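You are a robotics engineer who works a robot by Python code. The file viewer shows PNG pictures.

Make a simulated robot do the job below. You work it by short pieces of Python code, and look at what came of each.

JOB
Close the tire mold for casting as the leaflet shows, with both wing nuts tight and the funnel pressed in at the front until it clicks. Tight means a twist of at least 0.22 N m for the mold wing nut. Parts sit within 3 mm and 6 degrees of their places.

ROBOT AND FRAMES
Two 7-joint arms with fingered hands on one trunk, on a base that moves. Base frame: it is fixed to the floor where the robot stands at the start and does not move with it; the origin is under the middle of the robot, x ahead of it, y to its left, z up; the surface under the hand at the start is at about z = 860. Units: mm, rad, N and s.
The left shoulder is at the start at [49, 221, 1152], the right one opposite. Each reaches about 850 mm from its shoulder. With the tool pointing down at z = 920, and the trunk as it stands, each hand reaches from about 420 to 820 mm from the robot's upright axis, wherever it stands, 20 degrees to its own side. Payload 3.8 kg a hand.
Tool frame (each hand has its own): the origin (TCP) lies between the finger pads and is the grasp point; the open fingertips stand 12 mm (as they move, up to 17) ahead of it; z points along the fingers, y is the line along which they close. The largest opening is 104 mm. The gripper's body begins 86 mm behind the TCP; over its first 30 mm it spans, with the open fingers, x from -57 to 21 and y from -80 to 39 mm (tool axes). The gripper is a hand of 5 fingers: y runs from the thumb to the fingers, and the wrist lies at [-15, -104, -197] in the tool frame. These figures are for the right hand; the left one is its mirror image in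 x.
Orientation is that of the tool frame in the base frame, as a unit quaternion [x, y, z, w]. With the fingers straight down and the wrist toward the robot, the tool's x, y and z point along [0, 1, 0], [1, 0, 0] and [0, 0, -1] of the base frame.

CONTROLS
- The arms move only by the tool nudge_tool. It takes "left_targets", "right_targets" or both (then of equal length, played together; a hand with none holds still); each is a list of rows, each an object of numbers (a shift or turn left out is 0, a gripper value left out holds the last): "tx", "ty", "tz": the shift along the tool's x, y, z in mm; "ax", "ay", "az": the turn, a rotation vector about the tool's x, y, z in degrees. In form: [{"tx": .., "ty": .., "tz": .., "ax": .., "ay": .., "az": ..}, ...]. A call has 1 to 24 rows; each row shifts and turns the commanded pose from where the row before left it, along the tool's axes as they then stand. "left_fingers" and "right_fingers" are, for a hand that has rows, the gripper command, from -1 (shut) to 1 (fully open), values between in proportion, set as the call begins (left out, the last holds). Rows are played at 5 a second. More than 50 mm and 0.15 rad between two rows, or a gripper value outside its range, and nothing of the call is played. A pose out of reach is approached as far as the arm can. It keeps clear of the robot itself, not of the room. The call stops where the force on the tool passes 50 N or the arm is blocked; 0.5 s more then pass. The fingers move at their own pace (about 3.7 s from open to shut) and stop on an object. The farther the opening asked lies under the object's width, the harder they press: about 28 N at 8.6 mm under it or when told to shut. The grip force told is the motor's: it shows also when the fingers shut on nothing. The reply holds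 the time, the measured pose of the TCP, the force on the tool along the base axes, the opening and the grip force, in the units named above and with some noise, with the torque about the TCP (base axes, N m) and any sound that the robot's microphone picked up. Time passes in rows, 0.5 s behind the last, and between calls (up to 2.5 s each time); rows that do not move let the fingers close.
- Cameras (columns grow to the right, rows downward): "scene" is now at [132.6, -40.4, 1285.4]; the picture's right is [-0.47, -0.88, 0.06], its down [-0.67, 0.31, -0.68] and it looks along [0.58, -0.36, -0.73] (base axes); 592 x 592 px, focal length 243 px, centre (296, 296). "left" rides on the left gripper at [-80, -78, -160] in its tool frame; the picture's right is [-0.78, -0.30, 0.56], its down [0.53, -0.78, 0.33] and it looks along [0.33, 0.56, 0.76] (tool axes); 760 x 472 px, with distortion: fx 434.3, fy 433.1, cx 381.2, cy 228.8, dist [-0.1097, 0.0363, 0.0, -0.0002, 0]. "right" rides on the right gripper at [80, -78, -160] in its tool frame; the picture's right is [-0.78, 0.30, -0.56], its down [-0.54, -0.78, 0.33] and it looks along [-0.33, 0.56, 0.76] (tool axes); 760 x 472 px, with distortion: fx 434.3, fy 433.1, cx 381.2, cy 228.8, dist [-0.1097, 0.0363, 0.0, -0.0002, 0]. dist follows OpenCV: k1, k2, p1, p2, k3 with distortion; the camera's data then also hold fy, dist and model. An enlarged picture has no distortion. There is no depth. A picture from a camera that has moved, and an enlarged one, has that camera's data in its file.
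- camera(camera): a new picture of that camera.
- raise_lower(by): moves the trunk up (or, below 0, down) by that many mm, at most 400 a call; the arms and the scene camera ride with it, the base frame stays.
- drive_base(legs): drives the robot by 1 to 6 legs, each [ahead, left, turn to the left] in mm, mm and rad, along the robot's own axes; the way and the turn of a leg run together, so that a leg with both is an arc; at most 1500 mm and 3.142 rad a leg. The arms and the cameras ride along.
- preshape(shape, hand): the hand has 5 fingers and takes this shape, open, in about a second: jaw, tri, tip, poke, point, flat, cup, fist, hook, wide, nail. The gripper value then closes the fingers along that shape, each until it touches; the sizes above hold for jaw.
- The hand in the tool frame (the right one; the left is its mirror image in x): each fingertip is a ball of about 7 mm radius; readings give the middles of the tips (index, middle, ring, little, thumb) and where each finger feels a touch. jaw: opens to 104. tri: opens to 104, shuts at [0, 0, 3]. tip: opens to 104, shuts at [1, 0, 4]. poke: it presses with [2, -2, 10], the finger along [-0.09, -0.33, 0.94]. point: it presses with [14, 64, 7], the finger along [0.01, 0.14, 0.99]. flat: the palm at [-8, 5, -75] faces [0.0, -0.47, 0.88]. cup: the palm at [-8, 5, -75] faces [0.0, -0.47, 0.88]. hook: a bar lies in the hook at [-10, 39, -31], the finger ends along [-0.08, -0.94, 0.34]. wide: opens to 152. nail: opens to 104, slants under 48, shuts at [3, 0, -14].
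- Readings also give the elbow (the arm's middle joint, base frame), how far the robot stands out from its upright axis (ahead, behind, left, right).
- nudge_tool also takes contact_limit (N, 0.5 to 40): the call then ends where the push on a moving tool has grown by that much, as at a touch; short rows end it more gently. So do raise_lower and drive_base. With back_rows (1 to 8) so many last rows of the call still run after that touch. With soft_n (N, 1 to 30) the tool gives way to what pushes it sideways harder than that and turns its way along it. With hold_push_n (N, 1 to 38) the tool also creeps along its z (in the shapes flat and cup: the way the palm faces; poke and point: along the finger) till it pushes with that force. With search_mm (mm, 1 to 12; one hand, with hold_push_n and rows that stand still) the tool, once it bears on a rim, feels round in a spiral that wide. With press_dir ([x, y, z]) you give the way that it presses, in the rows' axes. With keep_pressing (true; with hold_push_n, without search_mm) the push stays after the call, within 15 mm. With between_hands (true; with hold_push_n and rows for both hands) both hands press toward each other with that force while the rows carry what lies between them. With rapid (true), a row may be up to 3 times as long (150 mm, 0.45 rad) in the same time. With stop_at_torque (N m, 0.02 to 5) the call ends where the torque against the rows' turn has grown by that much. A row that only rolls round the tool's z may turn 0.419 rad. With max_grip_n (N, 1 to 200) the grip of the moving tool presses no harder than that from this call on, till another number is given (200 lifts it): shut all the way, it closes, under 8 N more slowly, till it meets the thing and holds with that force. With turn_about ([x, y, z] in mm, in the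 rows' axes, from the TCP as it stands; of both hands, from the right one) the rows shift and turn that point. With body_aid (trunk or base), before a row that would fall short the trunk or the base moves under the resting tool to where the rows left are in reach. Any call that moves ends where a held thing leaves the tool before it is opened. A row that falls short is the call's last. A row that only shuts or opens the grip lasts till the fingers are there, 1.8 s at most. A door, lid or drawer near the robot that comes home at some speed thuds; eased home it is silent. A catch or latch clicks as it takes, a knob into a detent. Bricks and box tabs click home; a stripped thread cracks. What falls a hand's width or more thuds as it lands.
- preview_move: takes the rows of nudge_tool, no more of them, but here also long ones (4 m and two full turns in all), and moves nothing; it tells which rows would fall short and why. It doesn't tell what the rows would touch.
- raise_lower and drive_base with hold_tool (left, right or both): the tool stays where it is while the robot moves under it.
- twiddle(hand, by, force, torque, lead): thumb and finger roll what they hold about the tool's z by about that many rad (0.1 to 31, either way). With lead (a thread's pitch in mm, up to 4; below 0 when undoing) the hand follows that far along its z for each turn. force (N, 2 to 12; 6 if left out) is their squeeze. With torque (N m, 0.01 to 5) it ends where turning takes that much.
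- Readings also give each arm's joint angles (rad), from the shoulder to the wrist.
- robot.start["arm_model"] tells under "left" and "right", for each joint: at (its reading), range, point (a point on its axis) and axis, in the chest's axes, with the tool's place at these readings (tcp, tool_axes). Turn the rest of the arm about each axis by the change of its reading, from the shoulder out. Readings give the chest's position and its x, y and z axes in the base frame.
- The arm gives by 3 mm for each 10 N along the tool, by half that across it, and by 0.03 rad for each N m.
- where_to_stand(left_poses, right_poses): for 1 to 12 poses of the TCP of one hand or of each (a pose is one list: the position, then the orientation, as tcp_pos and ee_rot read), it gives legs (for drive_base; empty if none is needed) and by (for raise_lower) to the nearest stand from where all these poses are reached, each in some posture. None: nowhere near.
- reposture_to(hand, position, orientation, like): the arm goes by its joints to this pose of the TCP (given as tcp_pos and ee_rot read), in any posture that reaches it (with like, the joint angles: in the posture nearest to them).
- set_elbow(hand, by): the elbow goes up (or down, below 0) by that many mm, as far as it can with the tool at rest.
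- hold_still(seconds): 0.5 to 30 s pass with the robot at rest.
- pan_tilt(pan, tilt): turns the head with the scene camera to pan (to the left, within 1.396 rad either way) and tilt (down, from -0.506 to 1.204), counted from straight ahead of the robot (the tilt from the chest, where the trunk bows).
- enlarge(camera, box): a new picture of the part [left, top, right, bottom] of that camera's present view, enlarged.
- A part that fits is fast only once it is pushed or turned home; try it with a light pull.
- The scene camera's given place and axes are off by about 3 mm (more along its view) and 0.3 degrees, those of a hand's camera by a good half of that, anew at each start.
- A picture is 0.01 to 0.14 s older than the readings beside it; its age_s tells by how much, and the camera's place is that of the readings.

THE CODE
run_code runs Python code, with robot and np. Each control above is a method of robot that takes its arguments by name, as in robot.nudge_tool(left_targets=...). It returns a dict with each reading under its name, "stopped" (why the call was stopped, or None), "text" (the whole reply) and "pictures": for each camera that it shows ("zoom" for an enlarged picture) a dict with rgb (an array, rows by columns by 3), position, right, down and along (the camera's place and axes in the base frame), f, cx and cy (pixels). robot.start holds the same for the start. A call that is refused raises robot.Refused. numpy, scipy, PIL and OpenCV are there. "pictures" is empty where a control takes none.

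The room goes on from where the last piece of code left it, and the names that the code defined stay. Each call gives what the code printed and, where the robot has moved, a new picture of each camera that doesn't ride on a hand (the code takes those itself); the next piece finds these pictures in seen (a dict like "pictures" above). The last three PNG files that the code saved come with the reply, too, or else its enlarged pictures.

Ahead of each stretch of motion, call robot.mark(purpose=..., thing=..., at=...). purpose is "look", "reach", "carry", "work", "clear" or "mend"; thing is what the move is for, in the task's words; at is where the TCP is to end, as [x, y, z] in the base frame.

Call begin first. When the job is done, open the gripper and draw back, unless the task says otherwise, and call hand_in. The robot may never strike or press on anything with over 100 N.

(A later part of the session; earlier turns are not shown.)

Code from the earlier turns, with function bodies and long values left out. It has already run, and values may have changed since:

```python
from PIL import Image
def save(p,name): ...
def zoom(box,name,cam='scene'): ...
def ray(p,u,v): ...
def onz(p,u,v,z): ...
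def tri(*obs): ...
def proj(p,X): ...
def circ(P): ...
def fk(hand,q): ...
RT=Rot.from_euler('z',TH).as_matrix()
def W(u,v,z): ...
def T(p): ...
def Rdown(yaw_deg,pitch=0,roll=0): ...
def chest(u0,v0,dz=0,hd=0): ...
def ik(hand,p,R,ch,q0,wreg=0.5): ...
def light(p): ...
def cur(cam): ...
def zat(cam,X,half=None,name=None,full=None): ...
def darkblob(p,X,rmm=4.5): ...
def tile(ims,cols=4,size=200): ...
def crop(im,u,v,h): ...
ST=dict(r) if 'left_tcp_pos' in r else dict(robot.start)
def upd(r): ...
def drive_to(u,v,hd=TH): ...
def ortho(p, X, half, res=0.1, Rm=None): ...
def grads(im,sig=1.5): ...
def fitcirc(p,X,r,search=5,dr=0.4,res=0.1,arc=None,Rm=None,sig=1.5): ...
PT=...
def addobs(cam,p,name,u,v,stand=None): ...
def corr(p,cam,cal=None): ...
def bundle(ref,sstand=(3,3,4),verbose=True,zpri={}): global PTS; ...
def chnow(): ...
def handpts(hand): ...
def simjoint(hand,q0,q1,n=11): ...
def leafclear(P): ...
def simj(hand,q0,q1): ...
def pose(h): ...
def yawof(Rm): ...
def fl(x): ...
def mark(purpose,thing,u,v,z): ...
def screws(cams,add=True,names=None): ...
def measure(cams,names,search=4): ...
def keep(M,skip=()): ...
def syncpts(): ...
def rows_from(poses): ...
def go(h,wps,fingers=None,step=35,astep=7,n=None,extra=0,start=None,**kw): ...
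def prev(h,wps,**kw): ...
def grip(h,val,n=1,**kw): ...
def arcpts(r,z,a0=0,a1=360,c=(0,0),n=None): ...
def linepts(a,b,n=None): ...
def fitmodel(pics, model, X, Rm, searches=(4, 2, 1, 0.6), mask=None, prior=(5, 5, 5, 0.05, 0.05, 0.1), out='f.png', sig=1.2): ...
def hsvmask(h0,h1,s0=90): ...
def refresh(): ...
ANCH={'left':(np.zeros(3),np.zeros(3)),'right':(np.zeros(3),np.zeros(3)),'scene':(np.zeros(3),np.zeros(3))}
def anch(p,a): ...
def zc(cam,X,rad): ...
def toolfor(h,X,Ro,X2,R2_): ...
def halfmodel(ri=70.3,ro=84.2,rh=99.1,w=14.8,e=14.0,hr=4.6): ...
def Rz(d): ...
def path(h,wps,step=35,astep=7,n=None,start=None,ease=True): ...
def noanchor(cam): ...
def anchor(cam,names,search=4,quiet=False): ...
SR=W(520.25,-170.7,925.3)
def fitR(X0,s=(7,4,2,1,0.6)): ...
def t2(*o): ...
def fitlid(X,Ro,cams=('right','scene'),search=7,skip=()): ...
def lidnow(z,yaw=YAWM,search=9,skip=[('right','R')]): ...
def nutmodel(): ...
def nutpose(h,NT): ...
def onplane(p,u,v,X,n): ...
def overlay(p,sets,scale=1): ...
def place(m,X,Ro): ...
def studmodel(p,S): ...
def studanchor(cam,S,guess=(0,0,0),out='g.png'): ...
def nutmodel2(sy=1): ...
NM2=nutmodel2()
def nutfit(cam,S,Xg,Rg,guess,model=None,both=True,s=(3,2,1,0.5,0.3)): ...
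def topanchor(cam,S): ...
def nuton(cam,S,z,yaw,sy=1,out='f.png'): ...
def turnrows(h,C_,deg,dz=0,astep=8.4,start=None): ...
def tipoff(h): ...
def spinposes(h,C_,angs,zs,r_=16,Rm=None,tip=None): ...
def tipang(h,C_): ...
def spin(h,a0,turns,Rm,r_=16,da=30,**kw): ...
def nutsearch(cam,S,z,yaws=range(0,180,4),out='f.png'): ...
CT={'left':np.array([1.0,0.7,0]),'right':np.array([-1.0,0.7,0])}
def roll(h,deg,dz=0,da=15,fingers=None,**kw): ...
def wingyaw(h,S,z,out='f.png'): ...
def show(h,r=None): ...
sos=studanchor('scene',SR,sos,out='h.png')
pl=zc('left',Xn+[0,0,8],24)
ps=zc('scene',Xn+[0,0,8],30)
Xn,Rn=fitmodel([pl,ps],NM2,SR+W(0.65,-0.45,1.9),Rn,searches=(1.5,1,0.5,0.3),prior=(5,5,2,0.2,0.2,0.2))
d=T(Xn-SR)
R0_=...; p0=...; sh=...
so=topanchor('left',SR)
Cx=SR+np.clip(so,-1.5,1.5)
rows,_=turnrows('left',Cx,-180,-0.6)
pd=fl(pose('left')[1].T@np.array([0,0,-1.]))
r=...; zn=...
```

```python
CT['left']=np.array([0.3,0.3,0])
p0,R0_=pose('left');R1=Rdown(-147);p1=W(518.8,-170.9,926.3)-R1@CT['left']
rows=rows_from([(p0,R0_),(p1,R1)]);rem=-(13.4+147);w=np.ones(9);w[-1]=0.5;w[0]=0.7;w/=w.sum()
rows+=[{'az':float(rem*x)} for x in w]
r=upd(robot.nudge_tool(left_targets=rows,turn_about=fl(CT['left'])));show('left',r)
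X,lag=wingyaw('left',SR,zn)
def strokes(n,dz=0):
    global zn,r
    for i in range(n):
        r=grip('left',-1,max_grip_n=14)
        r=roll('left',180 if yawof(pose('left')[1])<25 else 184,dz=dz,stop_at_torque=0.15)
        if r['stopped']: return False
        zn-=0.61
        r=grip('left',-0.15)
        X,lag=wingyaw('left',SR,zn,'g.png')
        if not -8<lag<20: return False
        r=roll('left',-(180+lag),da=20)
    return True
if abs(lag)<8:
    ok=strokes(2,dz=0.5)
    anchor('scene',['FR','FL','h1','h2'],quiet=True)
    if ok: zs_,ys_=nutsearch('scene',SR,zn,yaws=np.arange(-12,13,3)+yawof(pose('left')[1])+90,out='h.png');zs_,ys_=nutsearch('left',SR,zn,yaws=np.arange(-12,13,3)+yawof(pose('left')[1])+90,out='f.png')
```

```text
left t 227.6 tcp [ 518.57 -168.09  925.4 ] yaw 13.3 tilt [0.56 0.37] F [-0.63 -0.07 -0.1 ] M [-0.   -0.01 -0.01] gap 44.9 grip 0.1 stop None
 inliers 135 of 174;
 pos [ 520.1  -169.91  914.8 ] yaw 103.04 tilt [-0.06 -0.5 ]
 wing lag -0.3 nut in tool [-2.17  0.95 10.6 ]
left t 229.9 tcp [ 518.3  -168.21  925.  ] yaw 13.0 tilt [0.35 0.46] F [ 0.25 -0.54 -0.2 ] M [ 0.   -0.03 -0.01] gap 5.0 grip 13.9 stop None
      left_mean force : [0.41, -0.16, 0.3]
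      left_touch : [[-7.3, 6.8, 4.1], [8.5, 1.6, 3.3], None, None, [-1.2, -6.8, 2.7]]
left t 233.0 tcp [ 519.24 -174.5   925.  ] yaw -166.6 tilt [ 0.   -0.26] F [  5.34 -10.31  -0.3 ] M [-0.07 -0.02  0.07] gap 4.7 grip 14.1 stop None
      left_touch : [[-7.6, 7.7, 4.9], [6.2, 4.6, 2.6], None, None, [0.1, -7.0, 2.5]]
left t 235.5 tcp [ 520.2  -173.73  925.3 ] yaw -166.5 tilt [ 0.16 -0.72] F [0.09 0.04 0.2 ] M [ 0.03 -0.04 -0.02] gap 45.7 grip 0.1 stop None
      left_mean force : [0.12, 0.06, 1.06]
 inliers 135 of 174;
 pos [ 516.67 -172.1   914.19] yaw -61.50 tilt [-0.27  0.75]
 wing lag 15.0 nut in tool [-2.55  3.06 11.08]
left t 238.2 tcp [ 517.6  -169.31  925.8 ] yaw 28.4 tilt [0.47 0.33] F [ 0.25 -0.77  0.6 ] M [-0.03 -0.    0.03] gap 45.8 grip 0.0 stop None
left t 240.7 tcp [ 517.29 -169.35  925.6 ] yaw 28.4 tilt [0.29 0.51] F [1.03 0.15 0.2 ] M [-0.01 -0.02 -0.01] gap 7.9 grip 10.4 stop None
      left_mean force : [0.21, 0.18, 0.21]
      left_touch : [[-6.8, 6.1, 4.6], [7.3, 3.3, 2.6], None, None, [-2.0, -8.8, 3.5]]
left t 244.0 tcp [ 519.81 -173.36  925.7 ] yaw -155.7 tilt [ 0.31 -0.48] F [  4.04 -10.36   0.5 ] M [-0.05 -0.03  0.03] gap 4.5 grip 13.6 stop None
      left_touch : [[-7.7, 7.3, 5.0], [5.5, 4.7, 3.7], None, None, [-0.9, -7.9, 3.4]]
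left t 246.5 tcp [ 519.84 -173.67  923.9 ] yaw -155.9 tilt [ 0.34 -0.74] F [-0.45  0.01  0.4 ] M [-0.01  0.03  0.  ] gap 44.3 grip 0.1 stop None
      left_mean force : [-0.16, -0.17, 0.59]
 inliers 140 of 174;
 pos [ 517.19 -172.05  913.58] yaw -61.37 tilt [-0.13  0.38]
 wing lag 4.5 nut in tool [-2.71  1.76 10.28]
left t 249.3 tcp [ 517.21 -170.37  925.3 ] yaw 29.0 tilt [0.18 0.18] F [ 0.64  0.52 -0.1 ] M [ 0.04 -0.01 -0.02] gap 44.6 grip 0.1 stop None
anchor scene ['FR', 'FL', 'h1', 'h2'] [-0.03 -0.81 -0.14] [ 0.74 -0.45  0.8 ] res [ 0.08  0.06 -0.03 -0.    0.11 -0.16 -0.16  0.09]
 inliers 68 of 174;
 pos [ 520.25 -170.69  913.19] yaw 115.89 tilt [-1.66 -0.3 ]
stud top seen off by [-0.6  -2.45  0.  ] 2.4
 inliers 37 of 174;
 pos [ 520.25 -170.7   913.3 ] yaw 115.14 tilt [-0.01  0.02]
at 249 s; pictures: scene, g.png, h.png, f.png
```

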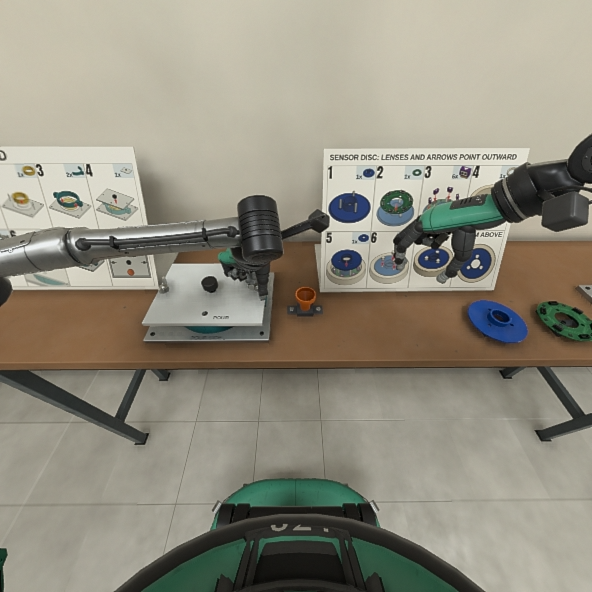

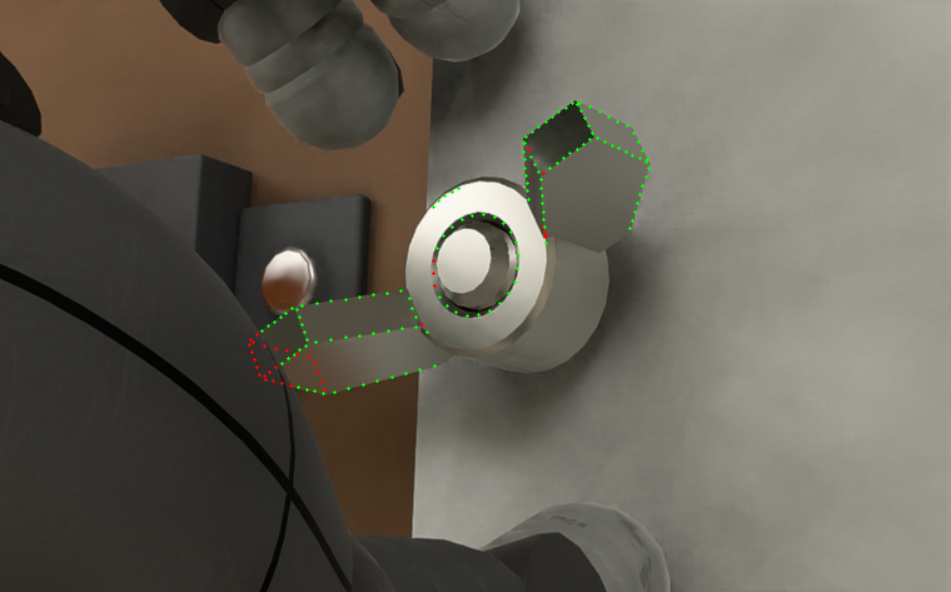

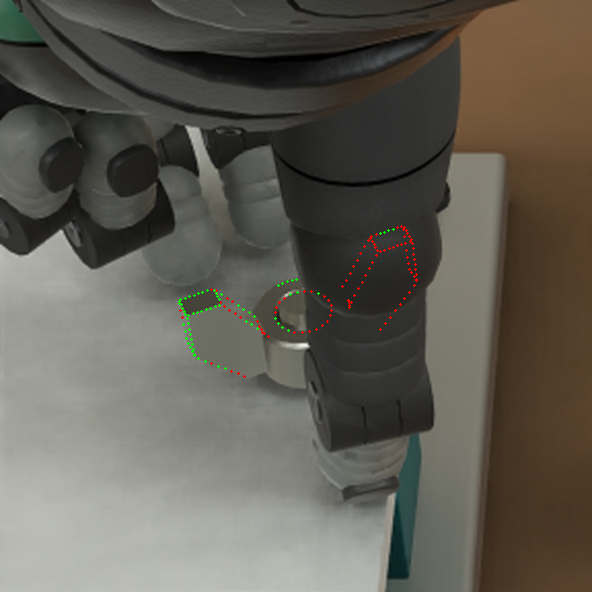

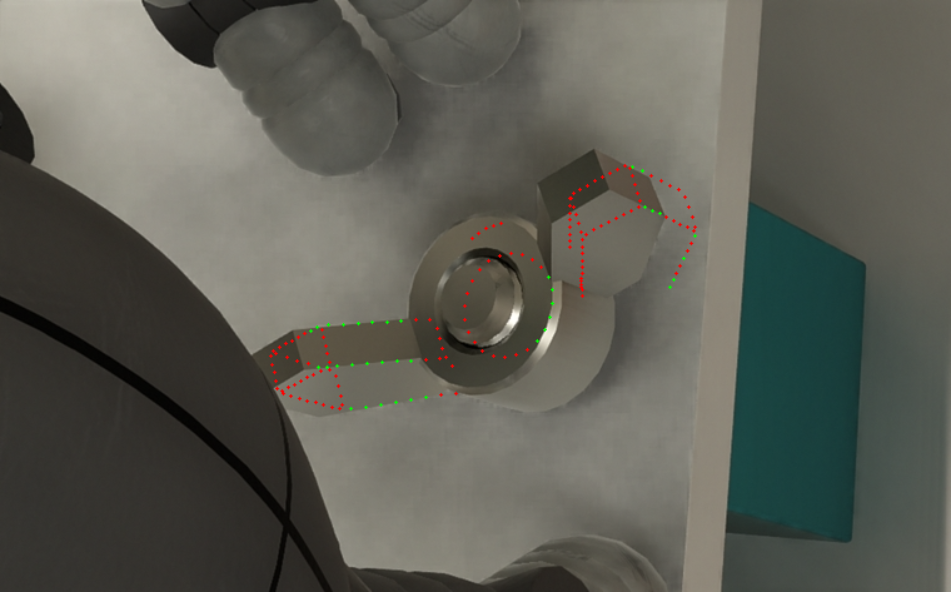

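```python
X,lag=wingyaw('left',SR,zn)
pc=corr(cur('left'),'left');p,Rm=pose('left')
print('cam in tool',Rm.T@(cur('left')['position']-p))
Rc=np.c_[pc['right'],pc['down'],pc['along']];print('nut in cam',Rc.T@(X-pc['position']))
print(ST['left_joint angles'])
```

```text
inliers 133 of 174;
 pos [ 519.88 -170.06  913.58] yaw 118.51 tilt [ 0.17 -0.48]
 wing lag -0.5 nut in tool [-1.03  2.44 11.73]
cam in tool [ -79.27  -76.04 -160.63]
nut in cam [ 11.19  38.39 198.66]
[1.627, 0.6, -1.573, 1.983, 0.867, -1.752, 1.84]
at 249 s; pictures: f.png
```

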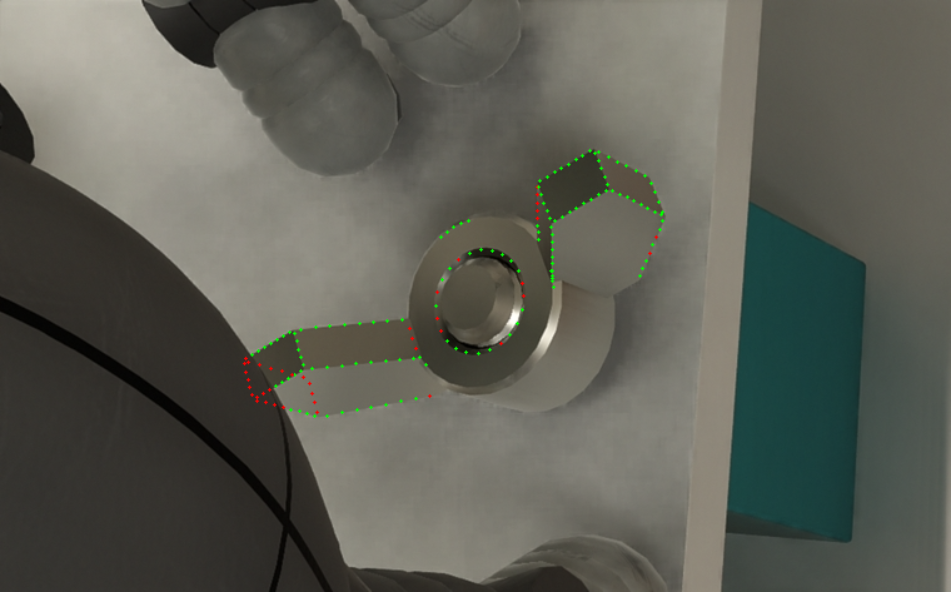

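```python
CT['left']=np.array([2.3,0.3,0])
r=upd(robot.nudge_tool(left_targets=[{'tx':-2.3}]));show('left')
ok=strokes(2,dz=0.0)
```

```text
left t 250.0 tcp [ 517.96 -170.8   925.7 ] yaw 28.9 tilt [0.14 0.44] F [-0.62  0.15 -0.2 ] M [-0.01  0.02  0.01] gap 44.6 grip 0.1 stop None
left t 252.1 tcp [ 518.29 -170.31  924.2 ] yaw 28.9 tilt [0.14 0.44] F [-0.16  2.24  0.2 ] M [ 0.03 -0.03  0.01] gap 6.8 grip 10.4 stop None
      left_mean force : [0.19, 0.38, -0.01]
      left_touch : [[-7.0, 6.3, 5.1], [5.8, 4.8, 3.8], None, None, [-1.0, -7.3, 3.5]]
left t 255.3 tcp [ 519.8  -172.15  926.  ] yaw -154.9 tilt [ 0.32 -0.12] F [ 3.5  -8.74  0.1 ] M [-0.04  0.    0.02] gap 5.7 grip 14.5 stop None
      left_touch : [[-7.2, 6.3, 5.9], [5.3, 6.5, 3.6], None, None, [-0.4, -8.5, 2.7]]
left t 257.8 tcp [ 519.72 -173.4   924.9 ] yaw -155.0 tilt [ 0.45 -0.77] F [ 0.5   0.34 -1.2 ] M [-0.04  0.02 -0.04] gap 43.9 grip 0.1 stop None
      left_mean force : [-0.21, 0.17, 0.9]
      left_touch : [[-13.0, 30.9, 12.4], None, None, None, None]
 inliers 133 of 174;
 pos [ 517.1  -172.13  912.97] yaw -64.92 tilt [-0.3   0.64]
 wing lag 0.1 nut in tool [-2.44  1.86 11.89]
left t 260.6 tcp [ 519.27 -171.73  925.6 ] yaw 24.8 tilt [0.12 0.32] F [-0.18 -0.08  0.4 ] M [ 0.01  0.   -0.01] gap 43.5 grip 0.1 stop None
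left t 262.6 tcp [ 518.44 -171.12  925.6 ] yaw 24.6 tilt [-0.02  0.62] F [-1.66  1.44  0.6 ] M [ 0.01 -0.02 -0.03] gap 5.4 grip 13.3 stop None
      left_mean force : [-0.42, 0.48, 0.16]
      left_touch : [[-7.1, 5.9, 3.6], [5.1, 6.3, 5.3], None, None, [-1.2, -7.9, 3.0]]
left t 265.6 tcp [ 518.82 -170.51  925.6 ] yaw -154.9 tilt [ 0.38 -0.63] F [ 4.23 -8.4  -0.2 ] M [-0.04 -0.03 -0.02] gap 3.2 grip 14.0 stop None
      left_touch : [[-7.0, 6.1, 4.0], [6.7, 5.8, 4.9], None, None, [0.3, -7.3, 4.5]]
left t 268.4 tcp [ 520.   -173.05  926.6 ] yaw -154.9 tilt [ 0.48 -1.03] F [0.02 0.67 0.6 ] M [-0.02  0.    0.  ] gap 43.4 grip 0.1 stop None
      left_mean force : [0.25, 0.31, -0.07]
 inliers 128 of 174;
 pos [ 517.35 -173.41  912.36] yaw -52.21 tilt [-0.17  0.09]
 wing lag 12.6 nut in tool [-1.08  2.55 14.22]
left t 271.2 tcp [ 519.82 -171.48  925.1 ] yaw 37.8 tilt [0.25 0.53] F [-0.85  0.16 -0.4 ] M [-0.04 -0.02  0.02] gap 43.6 grip 0.2 stop None
at 271 s; pictures: scene, g.png
```

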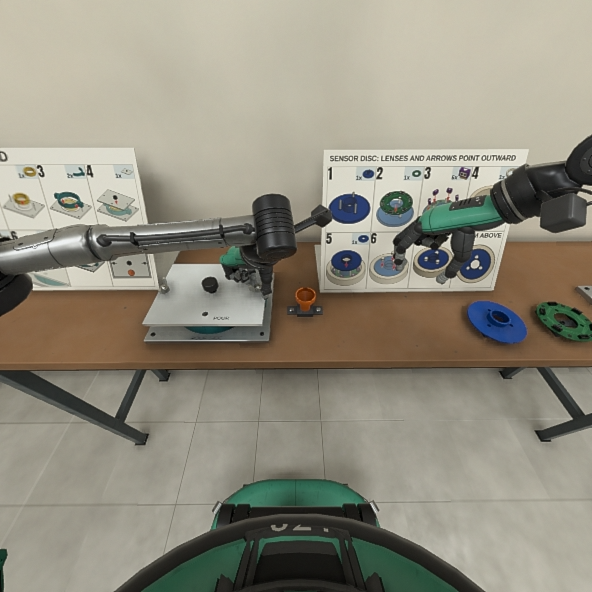

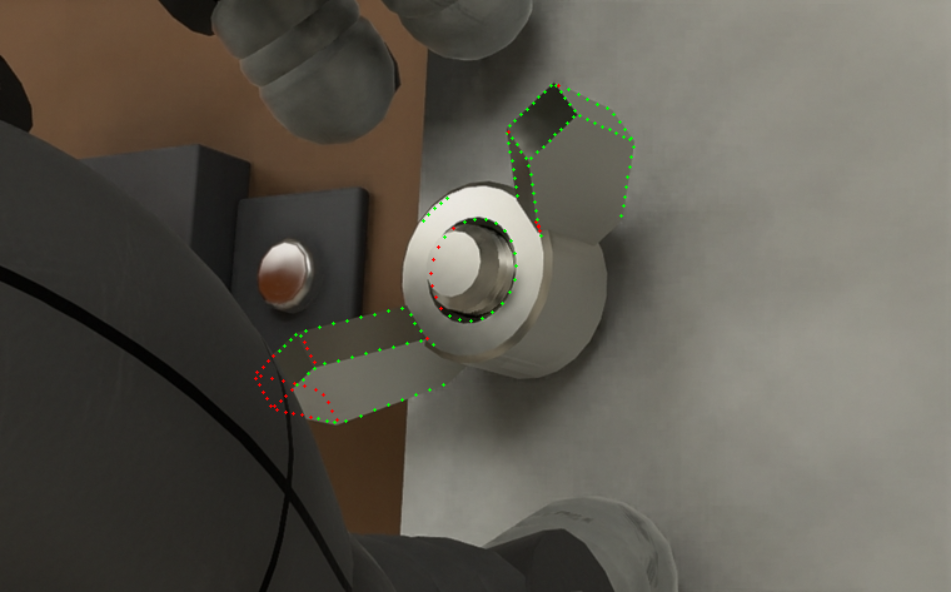

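```python
def strokes(n,dz=0):
    global zn,r
    for i in range(n):
        r=grip('left',-1,max_grip_n=14)
        r=roll('left',yawof(pose('left')[1])+152,dz=dz,stop_at_torque=0.17)
        if r['stopped']: return False
        zn-=0.62
        r=grip('left',-0.15)
        X,lag=wingyaw('left',SR,zn,'g.png')
        if not -8<lag<20: return False
        r=roll('left',-(180+lag),da=20)
    return True
ok=strokes(4);print(ok,zn)
anchor('scene',['FR','FL','h1','h2'],quiet=True)
zs_,ys_=nutsearch('scene',SR,zn-0.2,out='h.png');noanchor('left');save(zc('left',SR,27),'a.png')
```

```text
left t 273.3 tcp [ 519.   -172.08  925.6 ] yaw 37.6 tilt [0.3  0.75] F [ 0.94 -0.12  0.3 ] M [ 0.03 -0.03  0.01] gap 4.5 grip 9.8 stop None
      left_mean force : [0.3, -0.27, 0.24]
      left_touch : [[-6.9, 5.2, 4.6], [4.9, 5.8, 3.9], None, None, [-0.1, -9.9, 2.9]]
left t 276.5 tcp [ 518.92 -171.68  924.8 ] yaw -152.0 tilt [ 0.36 -0.36] F [ 1.32 -8.32 -0.4 ] M [-0.05  0.08  0.05] gap 4.5 grip 14.1 stop None
      left_touch : [[-7.9, 5.8, 6.7], [6.7, 4.9, 4.0], None, None, [0.1, -9.1, 3.0]]
left t 279.0 tcp [ 519.14 -171.68  924.4 ] yaw -152.2 tilt [ 0.32 -0.47] F [0.19 0.53 0.7 ] M [ 0.01 -0.02  0.01] gap 45.3 grip 0.0 stop None
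      left_mean force : [0.05, 0.01, 0.81]
 inliers 123 of 174;
 pos [ 517.9  -171.28  911.74] yaw -53.68 tilt [-0.15  0.31]
 wing lag 8.5 nut in tool [-1.06  0.92 12.65]
left t 281.7 tcp [ 520.12 -170.46  924.5 ] yaw 36.3 tilt [0.53 0.22] F [-0.66  0.24  0.2 ] M [-0.01  0.02  0.01] gap 44.5 grip 0.1 stop None
left t 284.2 tcp [ 520.   -169.96  924.  ] yaw 36.3 tilt [0.39 0.61] F [0.63 0.29 0.2 ] M [ 0.01 -0.04 -0.01] gap 10.3 grip 10.2 stop None
      left_mean force : [0.32, 0.03, 0.11]
      left_touch : [[-6.2, 4.8, 3.7], [6.5, 5.1, 3.1], None, None, [-0.5, -9.8, 2.1]]
left t 287.4 tcp [ 517.64 -171.06  925.  ] yaw -151.8 tilt [ 0.33 -0.11] F [ 0.61 -8.21 -0.4 ] M [-0.05  0.04  0.04] gap 7.4 grip 14.1 stop None
      left_touch : [[-8.2, 4.3, 3.6], [7.8, 4.5, 3.4], None, None, [1.0, -9.5, 1.9]]
left t 290.4 tcp [ 518.64 -173.68  924.2 ] yaw -151.9 tilt [ 0.47 -0.4 ] F [ 0.16 -0.59  0.1 ] M [ 0.01  0.04 -0.02] gap 44.4 grip 0.0 stop None
      left_mean force : [-0.24, 0.77, 0.7]
      left_touch : [[-13.3, 31.4, 12.6], None, None, None, None]
 inliers 126 of 174;
 pos [ 518.92 -171.52  911.12] yaw -54.43 tilt [-0.01  0.06]
 wing lag 7.4 nut in tool [-1.9  -1.22 13.07]
left t 293.2 tcp [ 518.7  -171.45  925.1 ] yaw 35.5 tilt [0.42 0.24] F [-0.2  -0.75  0.1 ] M [0.   0.   0.02] gap 44.1 grip 0.1 stop None
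left t 295.3 tcp [ 518.43 -170.14  926.  ] yaw 35.3 tilt [0.34 0.38] F [-1.13  1.24  0.7 ] M [-0.01 -0.04  0.01] gap 7.0 grip 10.7 stop None
      left_mean force : [0.31, 0.28, 0.02]
      left_touch : [[-7.3, 6.2, 3.5], [5.3, 6.7, 4.2], None, None, [-0.9, -9.6, 2.9]]
left t 298.6 tcp [ 519.07 -172.49  924.7 ] yaw -151.9 tilt [ 0.4  -0.62] F [ 3.6 -9.9 -0.7] M [-0.1   0.03  0.06] gap 6.1 grip 13.8 stop None
      left_touch : [[-7.8, 6.0, 3.7], [6.5, 6.7, 8.0], None, None, [0.5, -7.4, 1.4]]
left t 301.2 tcp [ 519.41 -173.21  925.6 ] yaw -151.9 tilt [ 0.54 -0.91] F [ 0.13 -0.27  0.4 ] M [-0.   -0.02  0.  ] gap 44.6 grip 0.0 stop None
      left_mean force : [-0.19, -0.16, 0.03]
 inliers 131 of 174;
 pos [ 518.04 -173.09  910.5 ] yaw -61.72 tilt [-0.21  0.49]
 wing lag 0.1 nut in tool [-1.03  1.16 15.08]
left t 303.9 tcp [ 519.75 -170.63  926.2 ] yaw 28.4 tilt [0.11 0.33] F [ 0.28 -1.08 -0.4 ] M [-0.   -0.02 -0.02] gap 44.6 grip 0.0 stop None
left t 306.4 tcp [ 520.33 -170.69  925.3 ] yaw 28.4 tilt [0.04 0.47] F [ 0.2   0.75 -0.1 ] M [-0.   -0.01  0.04] gap 8.7 grip 14.1 stop None
      left_mean force : [0.16, 0.11, 0.09]
      left_touch : [[-6.8, 6.7, 4.1], [5.3, 5.9, 4.0], None, None, [-0.8, -9.3, 3.1]]
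left t 308.9 tcp [ 520.98 -169.95  925.7 ] yaw -85.2 tilt [1.11 0.29] F [ 1.58 -2.69 -0.4 ] M [-0.05 -0.02  0.18] gap 6.4 grip 14.4 stop stopped in row 10 (left hand): the torque grew by the amount asked; the commanded pose is now the measured one
      left_touch : [[-9.1, 9.2, 5.0], [6.0, 5.3, 3.1], None, None, [-0.7, -5.9, 3.2]]
False 910.4999999999999
anchor scene ['FR', 'FL', 'h1', 'h2'] [-0.09 -0.73 -0.13] [ 0.8  -0.42  0.86] res [ 0.08  0.07 -0.03 -0.    0.11 -0.16 -0.16  0.08]
 inliers 127 of 174;
 pos [ 520.18 -170.55  909.91] yaw 33.72 tilt [-0.35 -0.11]
at 309 s; pictures: scene, g.png, h.png, a.png
```

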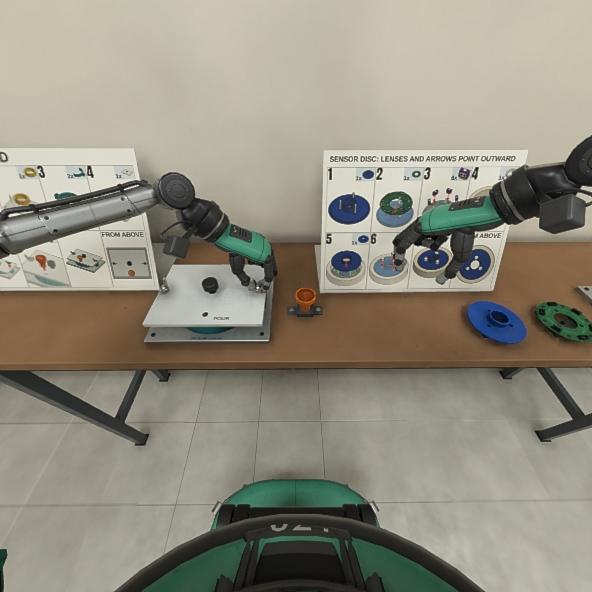

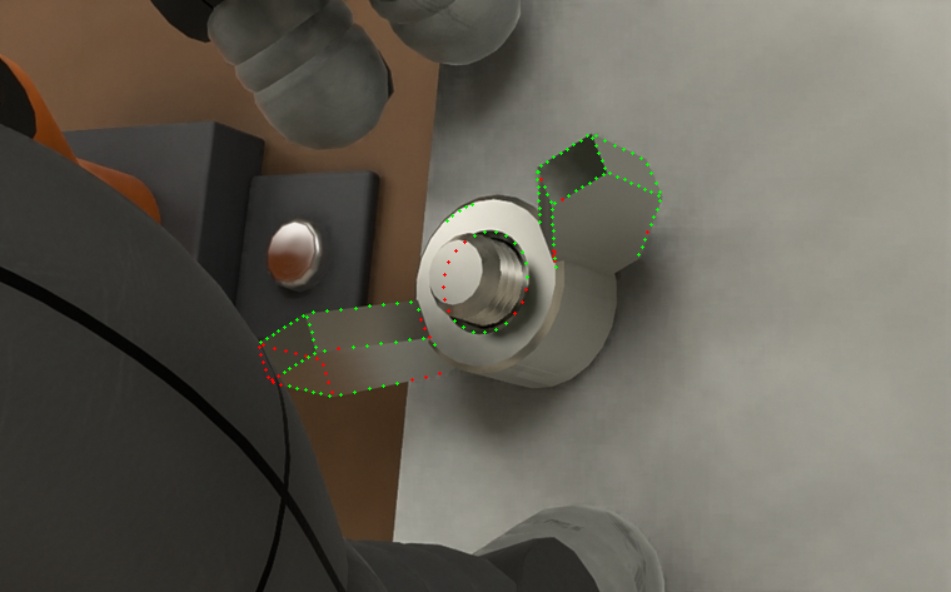

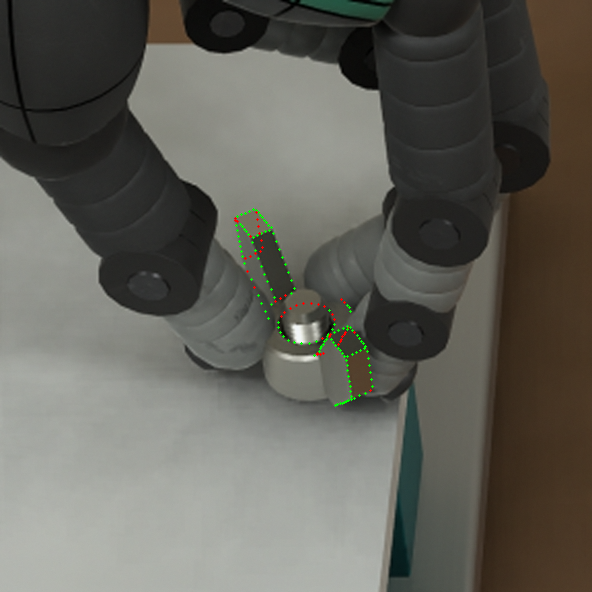

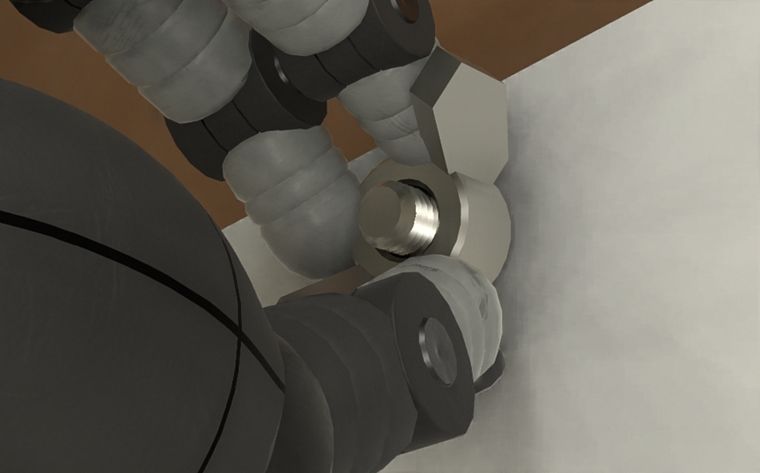

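```python
rows=[{'az':1.0}]*2+[{'az':2.7}]*22
r=upd(robot.nudge_tool(left_targets=rows,left_fingers=-1,max_grip_n=28,turn_about=[-1.5,1.5,0],stop_at_torque=0.17));show('left',r)
anchor('scene',['FR','FL','h1','h2'],quiet=True)
zs_,ys_=nutsearch('scene',SR,909.9,yaws=range(-16,36,2),out='h.png');noanchor('left');save(zc('left',SR,27),'a.png')
```

```text
left t 311.1 tcp [ 525.09 -170.24  926.2 ] yaw -94.5 tilt [ 2.15 -0.31] F [ 2.28 -3.02  0.8 ] M [-0.05 -0.04  0.2 ] gap 3.6 grip 28.7 stop stopped in row 6 (left hand): the torque grew by the amount asked; the commanded pose is now the measured one
      left_touch : [[-12.2, 8.0, 3.6], [1.3, 3.9, 8.3], None, None, [1.4, -6.3, 3.5]]
anchor scene ['FR', 'FL', 'h1', 'h2'] [-0.02 -0.75 -0.17] [ 0.77 -0.52  0.83] res [ 0.08  0.07 -0.03 -0.    0.12 -0.17 -0.17  0.09]
 inliers 108 of 174;
 pos [ 520.25 -170.69  909.82] yaw 24.81 tilt [-0.56  0.18]
at 311 s; pictures: scene, h.png, a.png
```

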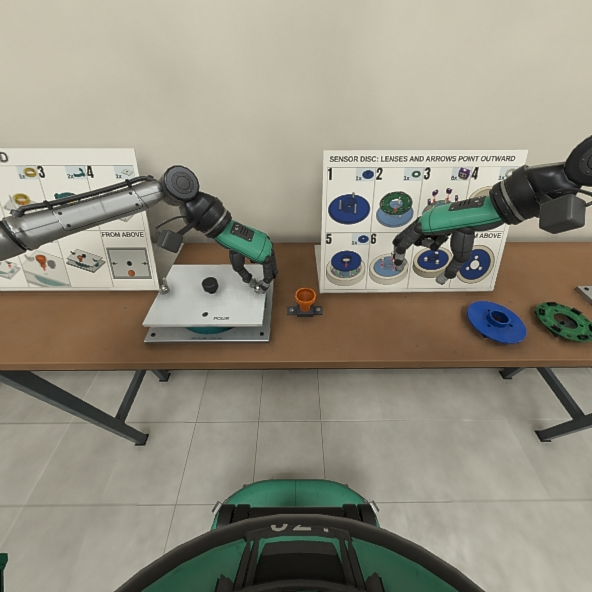

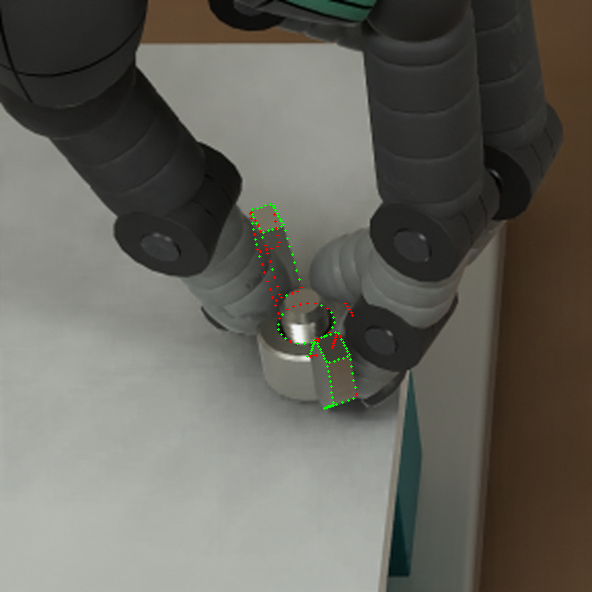

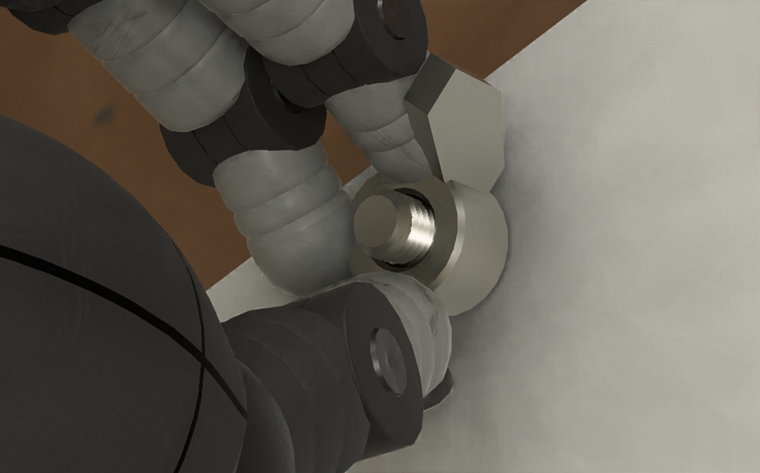

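```python
p,Rm=pose('left');c=Rm.T@(W(519,-171.5,925)-p);print(c)
rows=[{'az':2.0}]*20
r=upd(robot.nudge_tool(left_targets=rows,turn_about=[float(c[0]),float(c[1]),0],stop_at_torque=0.14));show('left',r)
anchor('scene',['FR','FL','h1','h2'],quiet=True)
zs_,ys_=nutsearch('scene',SR,909.9,yaws=range(-10,26,2),out='h.png');noanchor('left');save(zc('left',SR,27),'a.png')
```

```text
[-6.01  1.73  0.98]
left t 315.1 tcp [ 524.48 -172.73  925.5 ] yaw -117.6 tilt [ 1.48 -0.49] F [ 2.05 -0.37 -0.3 ] M [-0.02 -0.02  0.37] gap 4.0 grip 27.4 stop stopped in row 14 (left hand): the torque grew by the amount asked; the commanded pose is now the measured one
      left_touch : [[-10.4, 10.0, 5.3], [4.5, -4.7, -0.9], None, None, [-0.6, -6.9, 3.3]]
anchor scene ['FR', 'FL', 'h1', 'h2'] [-0.09 -0.7  -0.09] [ 0.73 -0.4   0.65] res [ 0.07  0.06 -0.03  0.    0.12 -0.16 -0.15  0.09]
 inliers 72 of 174;
 pos [ 520.25 -170.69  909.88] yaw 14.36 tilt [-0.42  0.18]
at 315 s; pictures: scene, h.png, a.png
```

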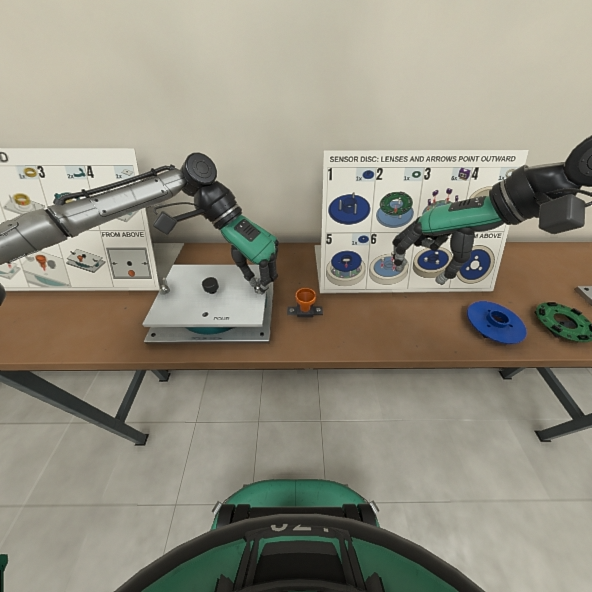

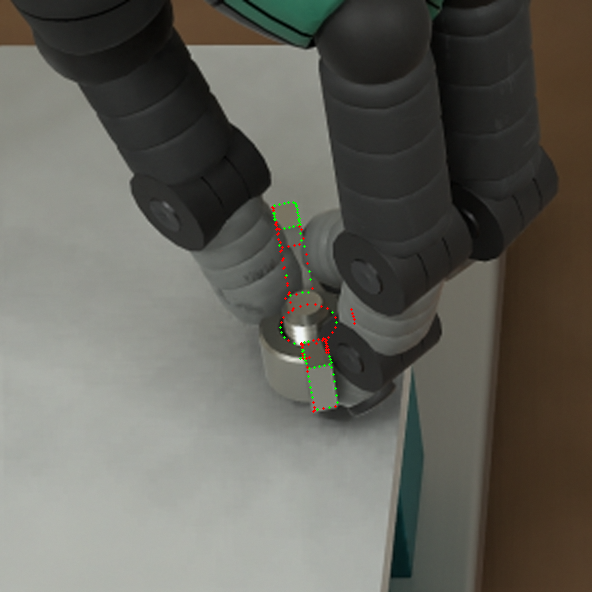

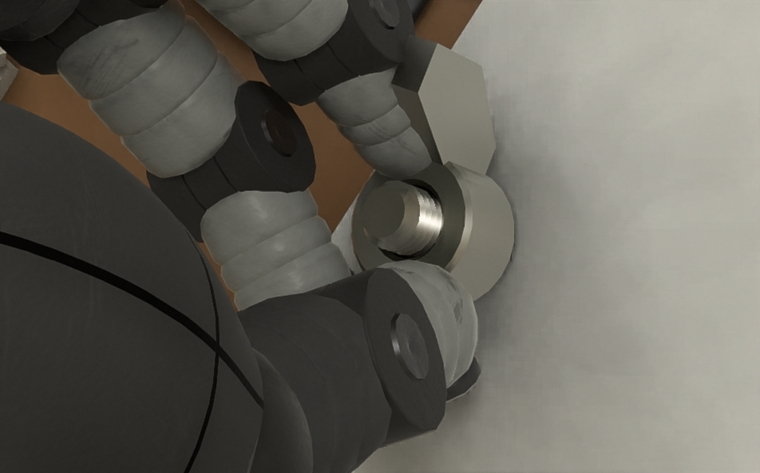

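```python
mark('clear','right wing nut',520,-171,955)
rows=[{'az':-4}]*4+[{'az':0}]
r=upd(robot.nudge_tool(left_targets=rows,left_fingers=-0.42,turn_about=[float(c[0]),float(c[1]),0]));show('left',r)
F0=PT['fun'][0].copy();print(T(F0))
mark('reach','funnel',*T(F0))
p0,R0_=pose('left');RFu=Rdown(-50)
r=go('left',[(p0+[0,0,30],R0_),(F0+W(0,10,45),RFu),(F0+[0,0,28],RFu)],fingers=0.25,step=22,astep=8)
anchor('scene',['FR','FL','h1','h2'],quiet=True)
zR,yR=nutsearch('scene',SR,909.9,yaws=range(0,26,2),out='h.png')
noanchor('left');FA=zc('left',F0+[0,0,-15],36);FB=zc('scene',F0+[0,0,-15],36)
save(FA,'a.png');save(FB,'b.png')
```

```text
left t 316.6 tcp [ 525.22 -170.29  927.  ] yaw -102.2 tilt [ 1.28 -0.09] F [ 0.27  0.13 -0.3 ] M [-0.01  0.    0.01] gap 31.0 grip 0.0 stop None
[ 505.09 -271.7   911.37]
left t 319.1 tcp [ 503.89 -273.02  937.8 ] yaw -50.0 tilt [ 0.18 -0.29] F [-0.45  0.01  0.2 ] M [ 0.04 -0.04  0.02] gap 63.0 grip 0.0 stop None
anchor scene ['FR', 'FL', 'h1', 'h2'] [ 0.06 -0.78 -0.12] [ 0.72 -0.46  0.76] res [ 0.08  0.04 -0.03  0.    0.1  -0.17 -0.15  0.11]
 inliers 112 of 174;
 pos [ 520.17 -170.52  910.05] yaw 15.07 tilt [-1.15 -0.45]
at 319 s; pictures: scene, h.png, a.png, b.png
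```

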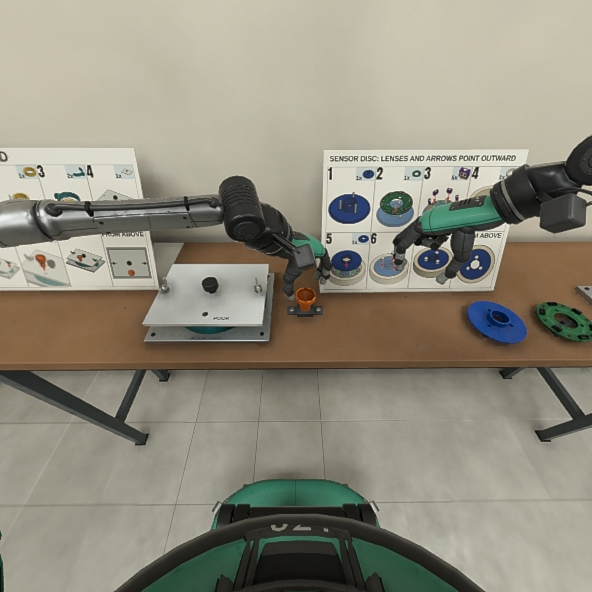

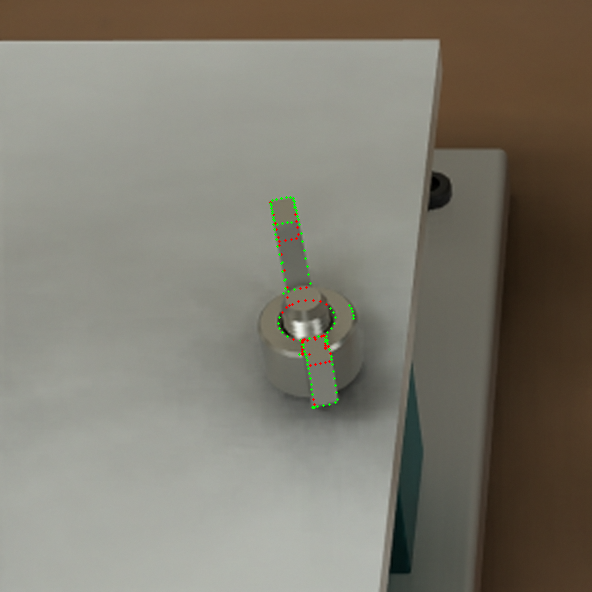

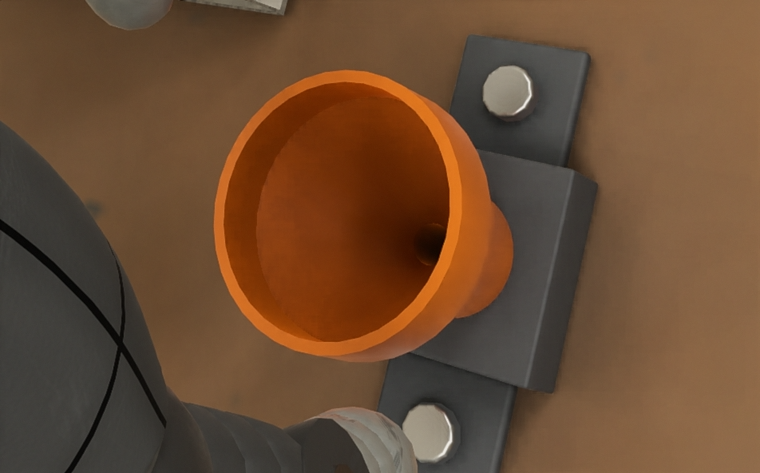

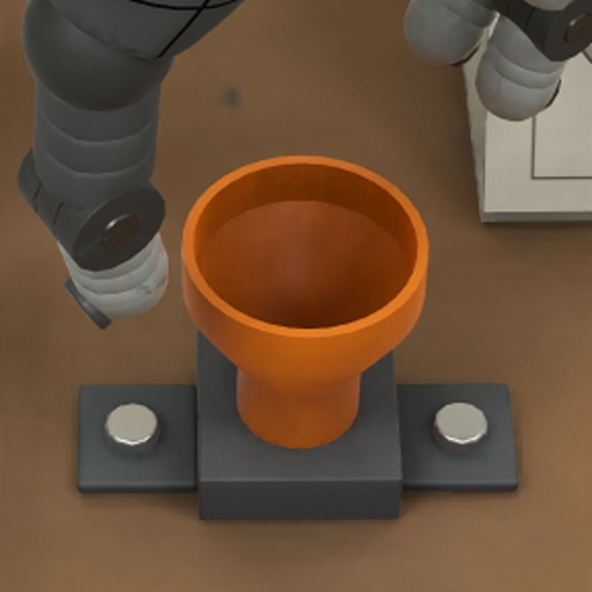

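```python
Xc,rr,sc,v=fitcirc(FB,F0,21,dr=0.4);print('scene rim',T(Xc),rr);FC=Xc.copy()
Xc2,rr2,sc,v=fitcirc(FB,Xc,19.1,search=1,dr=0.5);print('inner',rr2)
for name,uv,rad,sg in [('band inner bottom',(303,201),19.1,1),('neck bottom',(298,448),11,-1)]:
    X=onplane(FB,*uv,FC+W(sg*rad,0,0),W(1,0,0));print(name,X[2]-FC[2])
print('neck width',np.linalg.norm(onz(FB,237,395,874)-onz(FB,359,400,874)))
print('block',T(onz(FB,200,481,871.4)),T(onz(FB,401,480,871.4)),T(onz(FB,200,519,859.5)))
XcL,rr,sc,v=fitcirc(FA,F0,21,dr=0.4);print('left rim',T(XcL),rr)
pc=cur('left');p,Rm=pose('left');ptrue=pc['position']-Rm@[-80.4,-78.4,-160.4];print('tcp by cam',T(ptrue),'rim in tool',Rm.T@(XcL-ptrue))
PH0=W(456.6,-72.2,909.9);pp=zc('scene',PH0,14)
PH,rr,sc,v=fitcirc(pp,PH0,5.9,search=3,dr=0.2);print('pour hole',T(PH),rr,sc);Image.fromarray(v).save('a.png')
```

```text
scene rim [ 505.24 -271.85  911.37] 21.0
inner 19.15
band inner bottom -9.568926630505985
neck bottom -41.958832776554004
neck width 21.87396883825019
block [ 485.28 -253.95  871.4 ] [ 485.41 -289.37  871.4 ] [ 485.95 -254.03  859.5 ]
left rim [ 505.34 -272.85  911.37] 21.0
tcp by cam [ 505.45 -272.26  938.61] rim in tool [-0.44  0.21 27.24]
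pour hole [455.32 -72.48 909.9 ] 6.0 6.594710759740728
at 319 s; pictures: a.png
```

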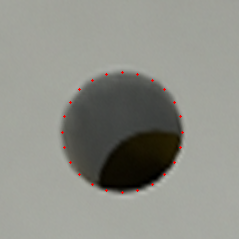

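```python
r=upd(robot.nudge_tool(left_targets=[{'tz':6,'tx':-0.5},{'tz':10,'ty':0.6},{'tz':7},{'tz':4}]));show('left',r)
r=grip('left',-1,max_grip_n=20)
save(cur('left'),'a.png')
mark('carry','funnel',455.4,-72.5,952)
r=upd(robot.nudge_tool(left_targets=[{'tz':-x} for x in (2,3,4,5,5,5)],contact_limit=15));show('left',r)
save(zc('scene',pose('left')[0]+[0,0,-25],40),'b.png')
```

```text
left t 320.1 tcp [ 504.23 -272.09  913.6 ] yaw -50.0 tilt [ 0.18 -0.29] F [-0.18 -0.08 -0.1 ] M [ 0.   -0.01  0.01] gap 63.0 grip 0.0 stop None
left t 322.0 tcp [ 504.1  -272.04  913.6 ] yaw -50.0 tilt [ 0.18 -0.29] F [-0.27 -0.13  0.1 ] M [-0.03  0.05  0.03] gap 32.2 grip 20.2 stop None
      left_mean force : [-0.09, 0.08, -0.04]
      left_touch : [[-8.0, 17.6, 5.0], [7.3, 19.0, 2.7], None, None, [-0.9, -20.7, 2.3]]
left t 323.6 tcp [ 505.41 -272.98  937.  ] yaw -50.0 tilt [ 0.18 -0.29] F [-0.29 -0.8  -0.1 ] M [-0.03 -0.03  0.01] gap 31.6 grip 19.8 stop None
      left_touch : [[-7.8, 18.0, 3.3], [7.1, 18.9, 3.9], None, None, [-1.2, -21.1, 2.8]]
at 324 s; pictures: scene, a.png, b.png
```

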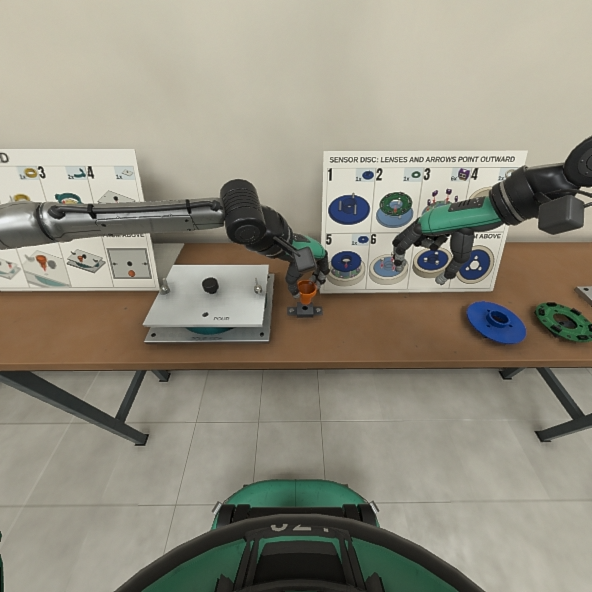

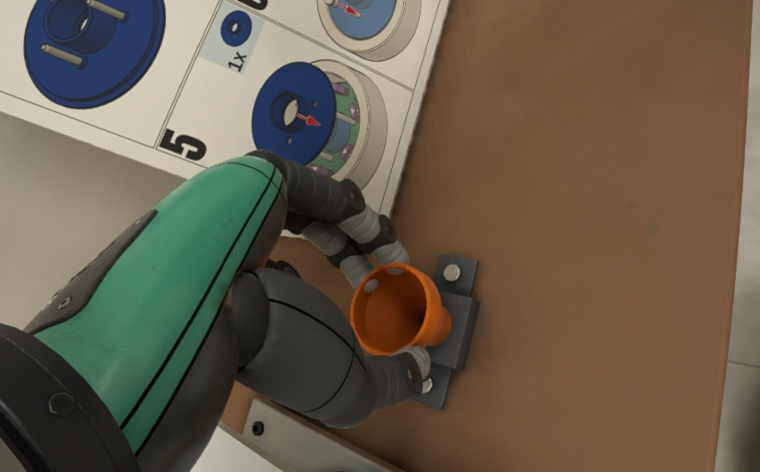

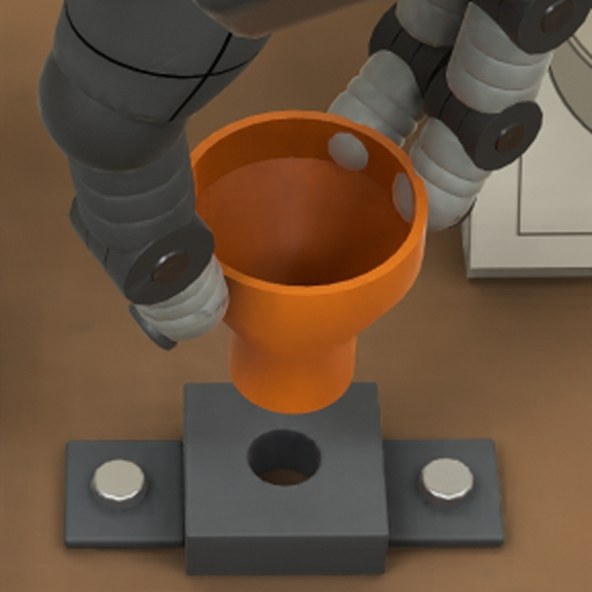

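```python
orm=hsvmask(5,18,170)
def funmodel(p,X):
    d=T(p['position']-X);a=np.degrees(np.arctan2(d[1],d[0]))
    return np.vstack([arcpts(21,0,n=60),arcpts(19.15,0,n=60),arcpts(11,-41.7,a-65,a+65,n=24)])
def funfit(Xg,anch_left=True,s=(4,2,1,0.5,0.3),marks=('FR','FL','h1','h2')):
    pl=zc('left',Xg+[0,0,-20],38);ps=zc('scene',Xg+[0,0,-22],38)
    x0=[]
    for p in (pl,ps):
        Xc,rr,sc,v=fitcirc(p,Xg,21,search=6,dr=0.2,res=0.2);x0.append((p,*proj(p,Xc)[0]))
    Xg,e=tri(*x0);print('rim',T(Xg),e)
    m=np.vstack([funmodel(ps,Xg),funmodel(pl,Xg)[120:]])
    X,Ro=fitmodel([pl,ps],m,Xg,RT,searches=(2,1,0.5,0.3),mask=orm,prior=(0.5,0.5,0.5,0.2,0.2,1e-4))
    print('spigot tip - hole',T(X-47.5*Ro[:,2]-PH));return X,Ro
PH=W(455.45,-72.48,909.7);PT['pour']=(PH,6.0)
p0,R0_=pose('left')
wps=[(p0+W(-3,3,45),RFu),(W(470,-170,995),RFu),(PH+W(0,-4,72),RFu),(PH+[0,0,59],RFu)]
rp=prev('left',wps,step=28)
r=go('left',wps,step=28)
save(cur('left'),'a.png')
anchor('scene',['FR','FL','h1','h2'],quiet=True);anchor('left',['FR','FL','h1','h2'])
Xf,Rf=funfit(pose('left')[0]+[0,0,-1.5])
```

```text
every row is in reach
left fingertips at the last pose, as now bent (base frame): [[378.0, -281.0, 964.0], [396.0, -277.0, 965.0], [404.0, -246.0, 1033.0], [415.0, -242.0, 1039.0], [374.0, -232.0, 965.0]]
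left t 326.4 tcp [455.15 -73.5  968.5 ] yaw -49.9 tilt [-0.22  0.13] F [-0.32 -0.26  0.  ] M [ 0.01 -0.02  0.01] gap 31.6 grip 20.1 stop None
      left_touch : [[-8.3, 17.5, 3.8], [7.4, 18.6, 2.3], None, None, [-1.1, -21.1, 3.2]]
anchor scene ['FR', 'FL', 'h1', 'h2'] [ 0.05 -0.85 -0.22] [ 0.76 -0.46  0.82] res [ 0.1   0.06 -0.03 -0.    0.08 -0.16 -0.15  0.09]
anchor left ['FR', 'h1', 'h2'] [ 0.5   1.04 -0.23] [ 1.59 -0.66 -1.1 ] res [ 0.    0.05 -0.08 -0.1   0.08  0.06]
rim [455.01 -72.45 967.65] [0.03, 0.03]
 inliers 125 of 168; inliers 143 of 168;
 pos [454.99 -72.4  967.6 ] yaw -0.00 tilt [-0.27 -0.62]
spigot tip - hole [-0.23  0.59 10.41]
at 326 s; pictures: scene, a.png, s_left.png, f.png
```

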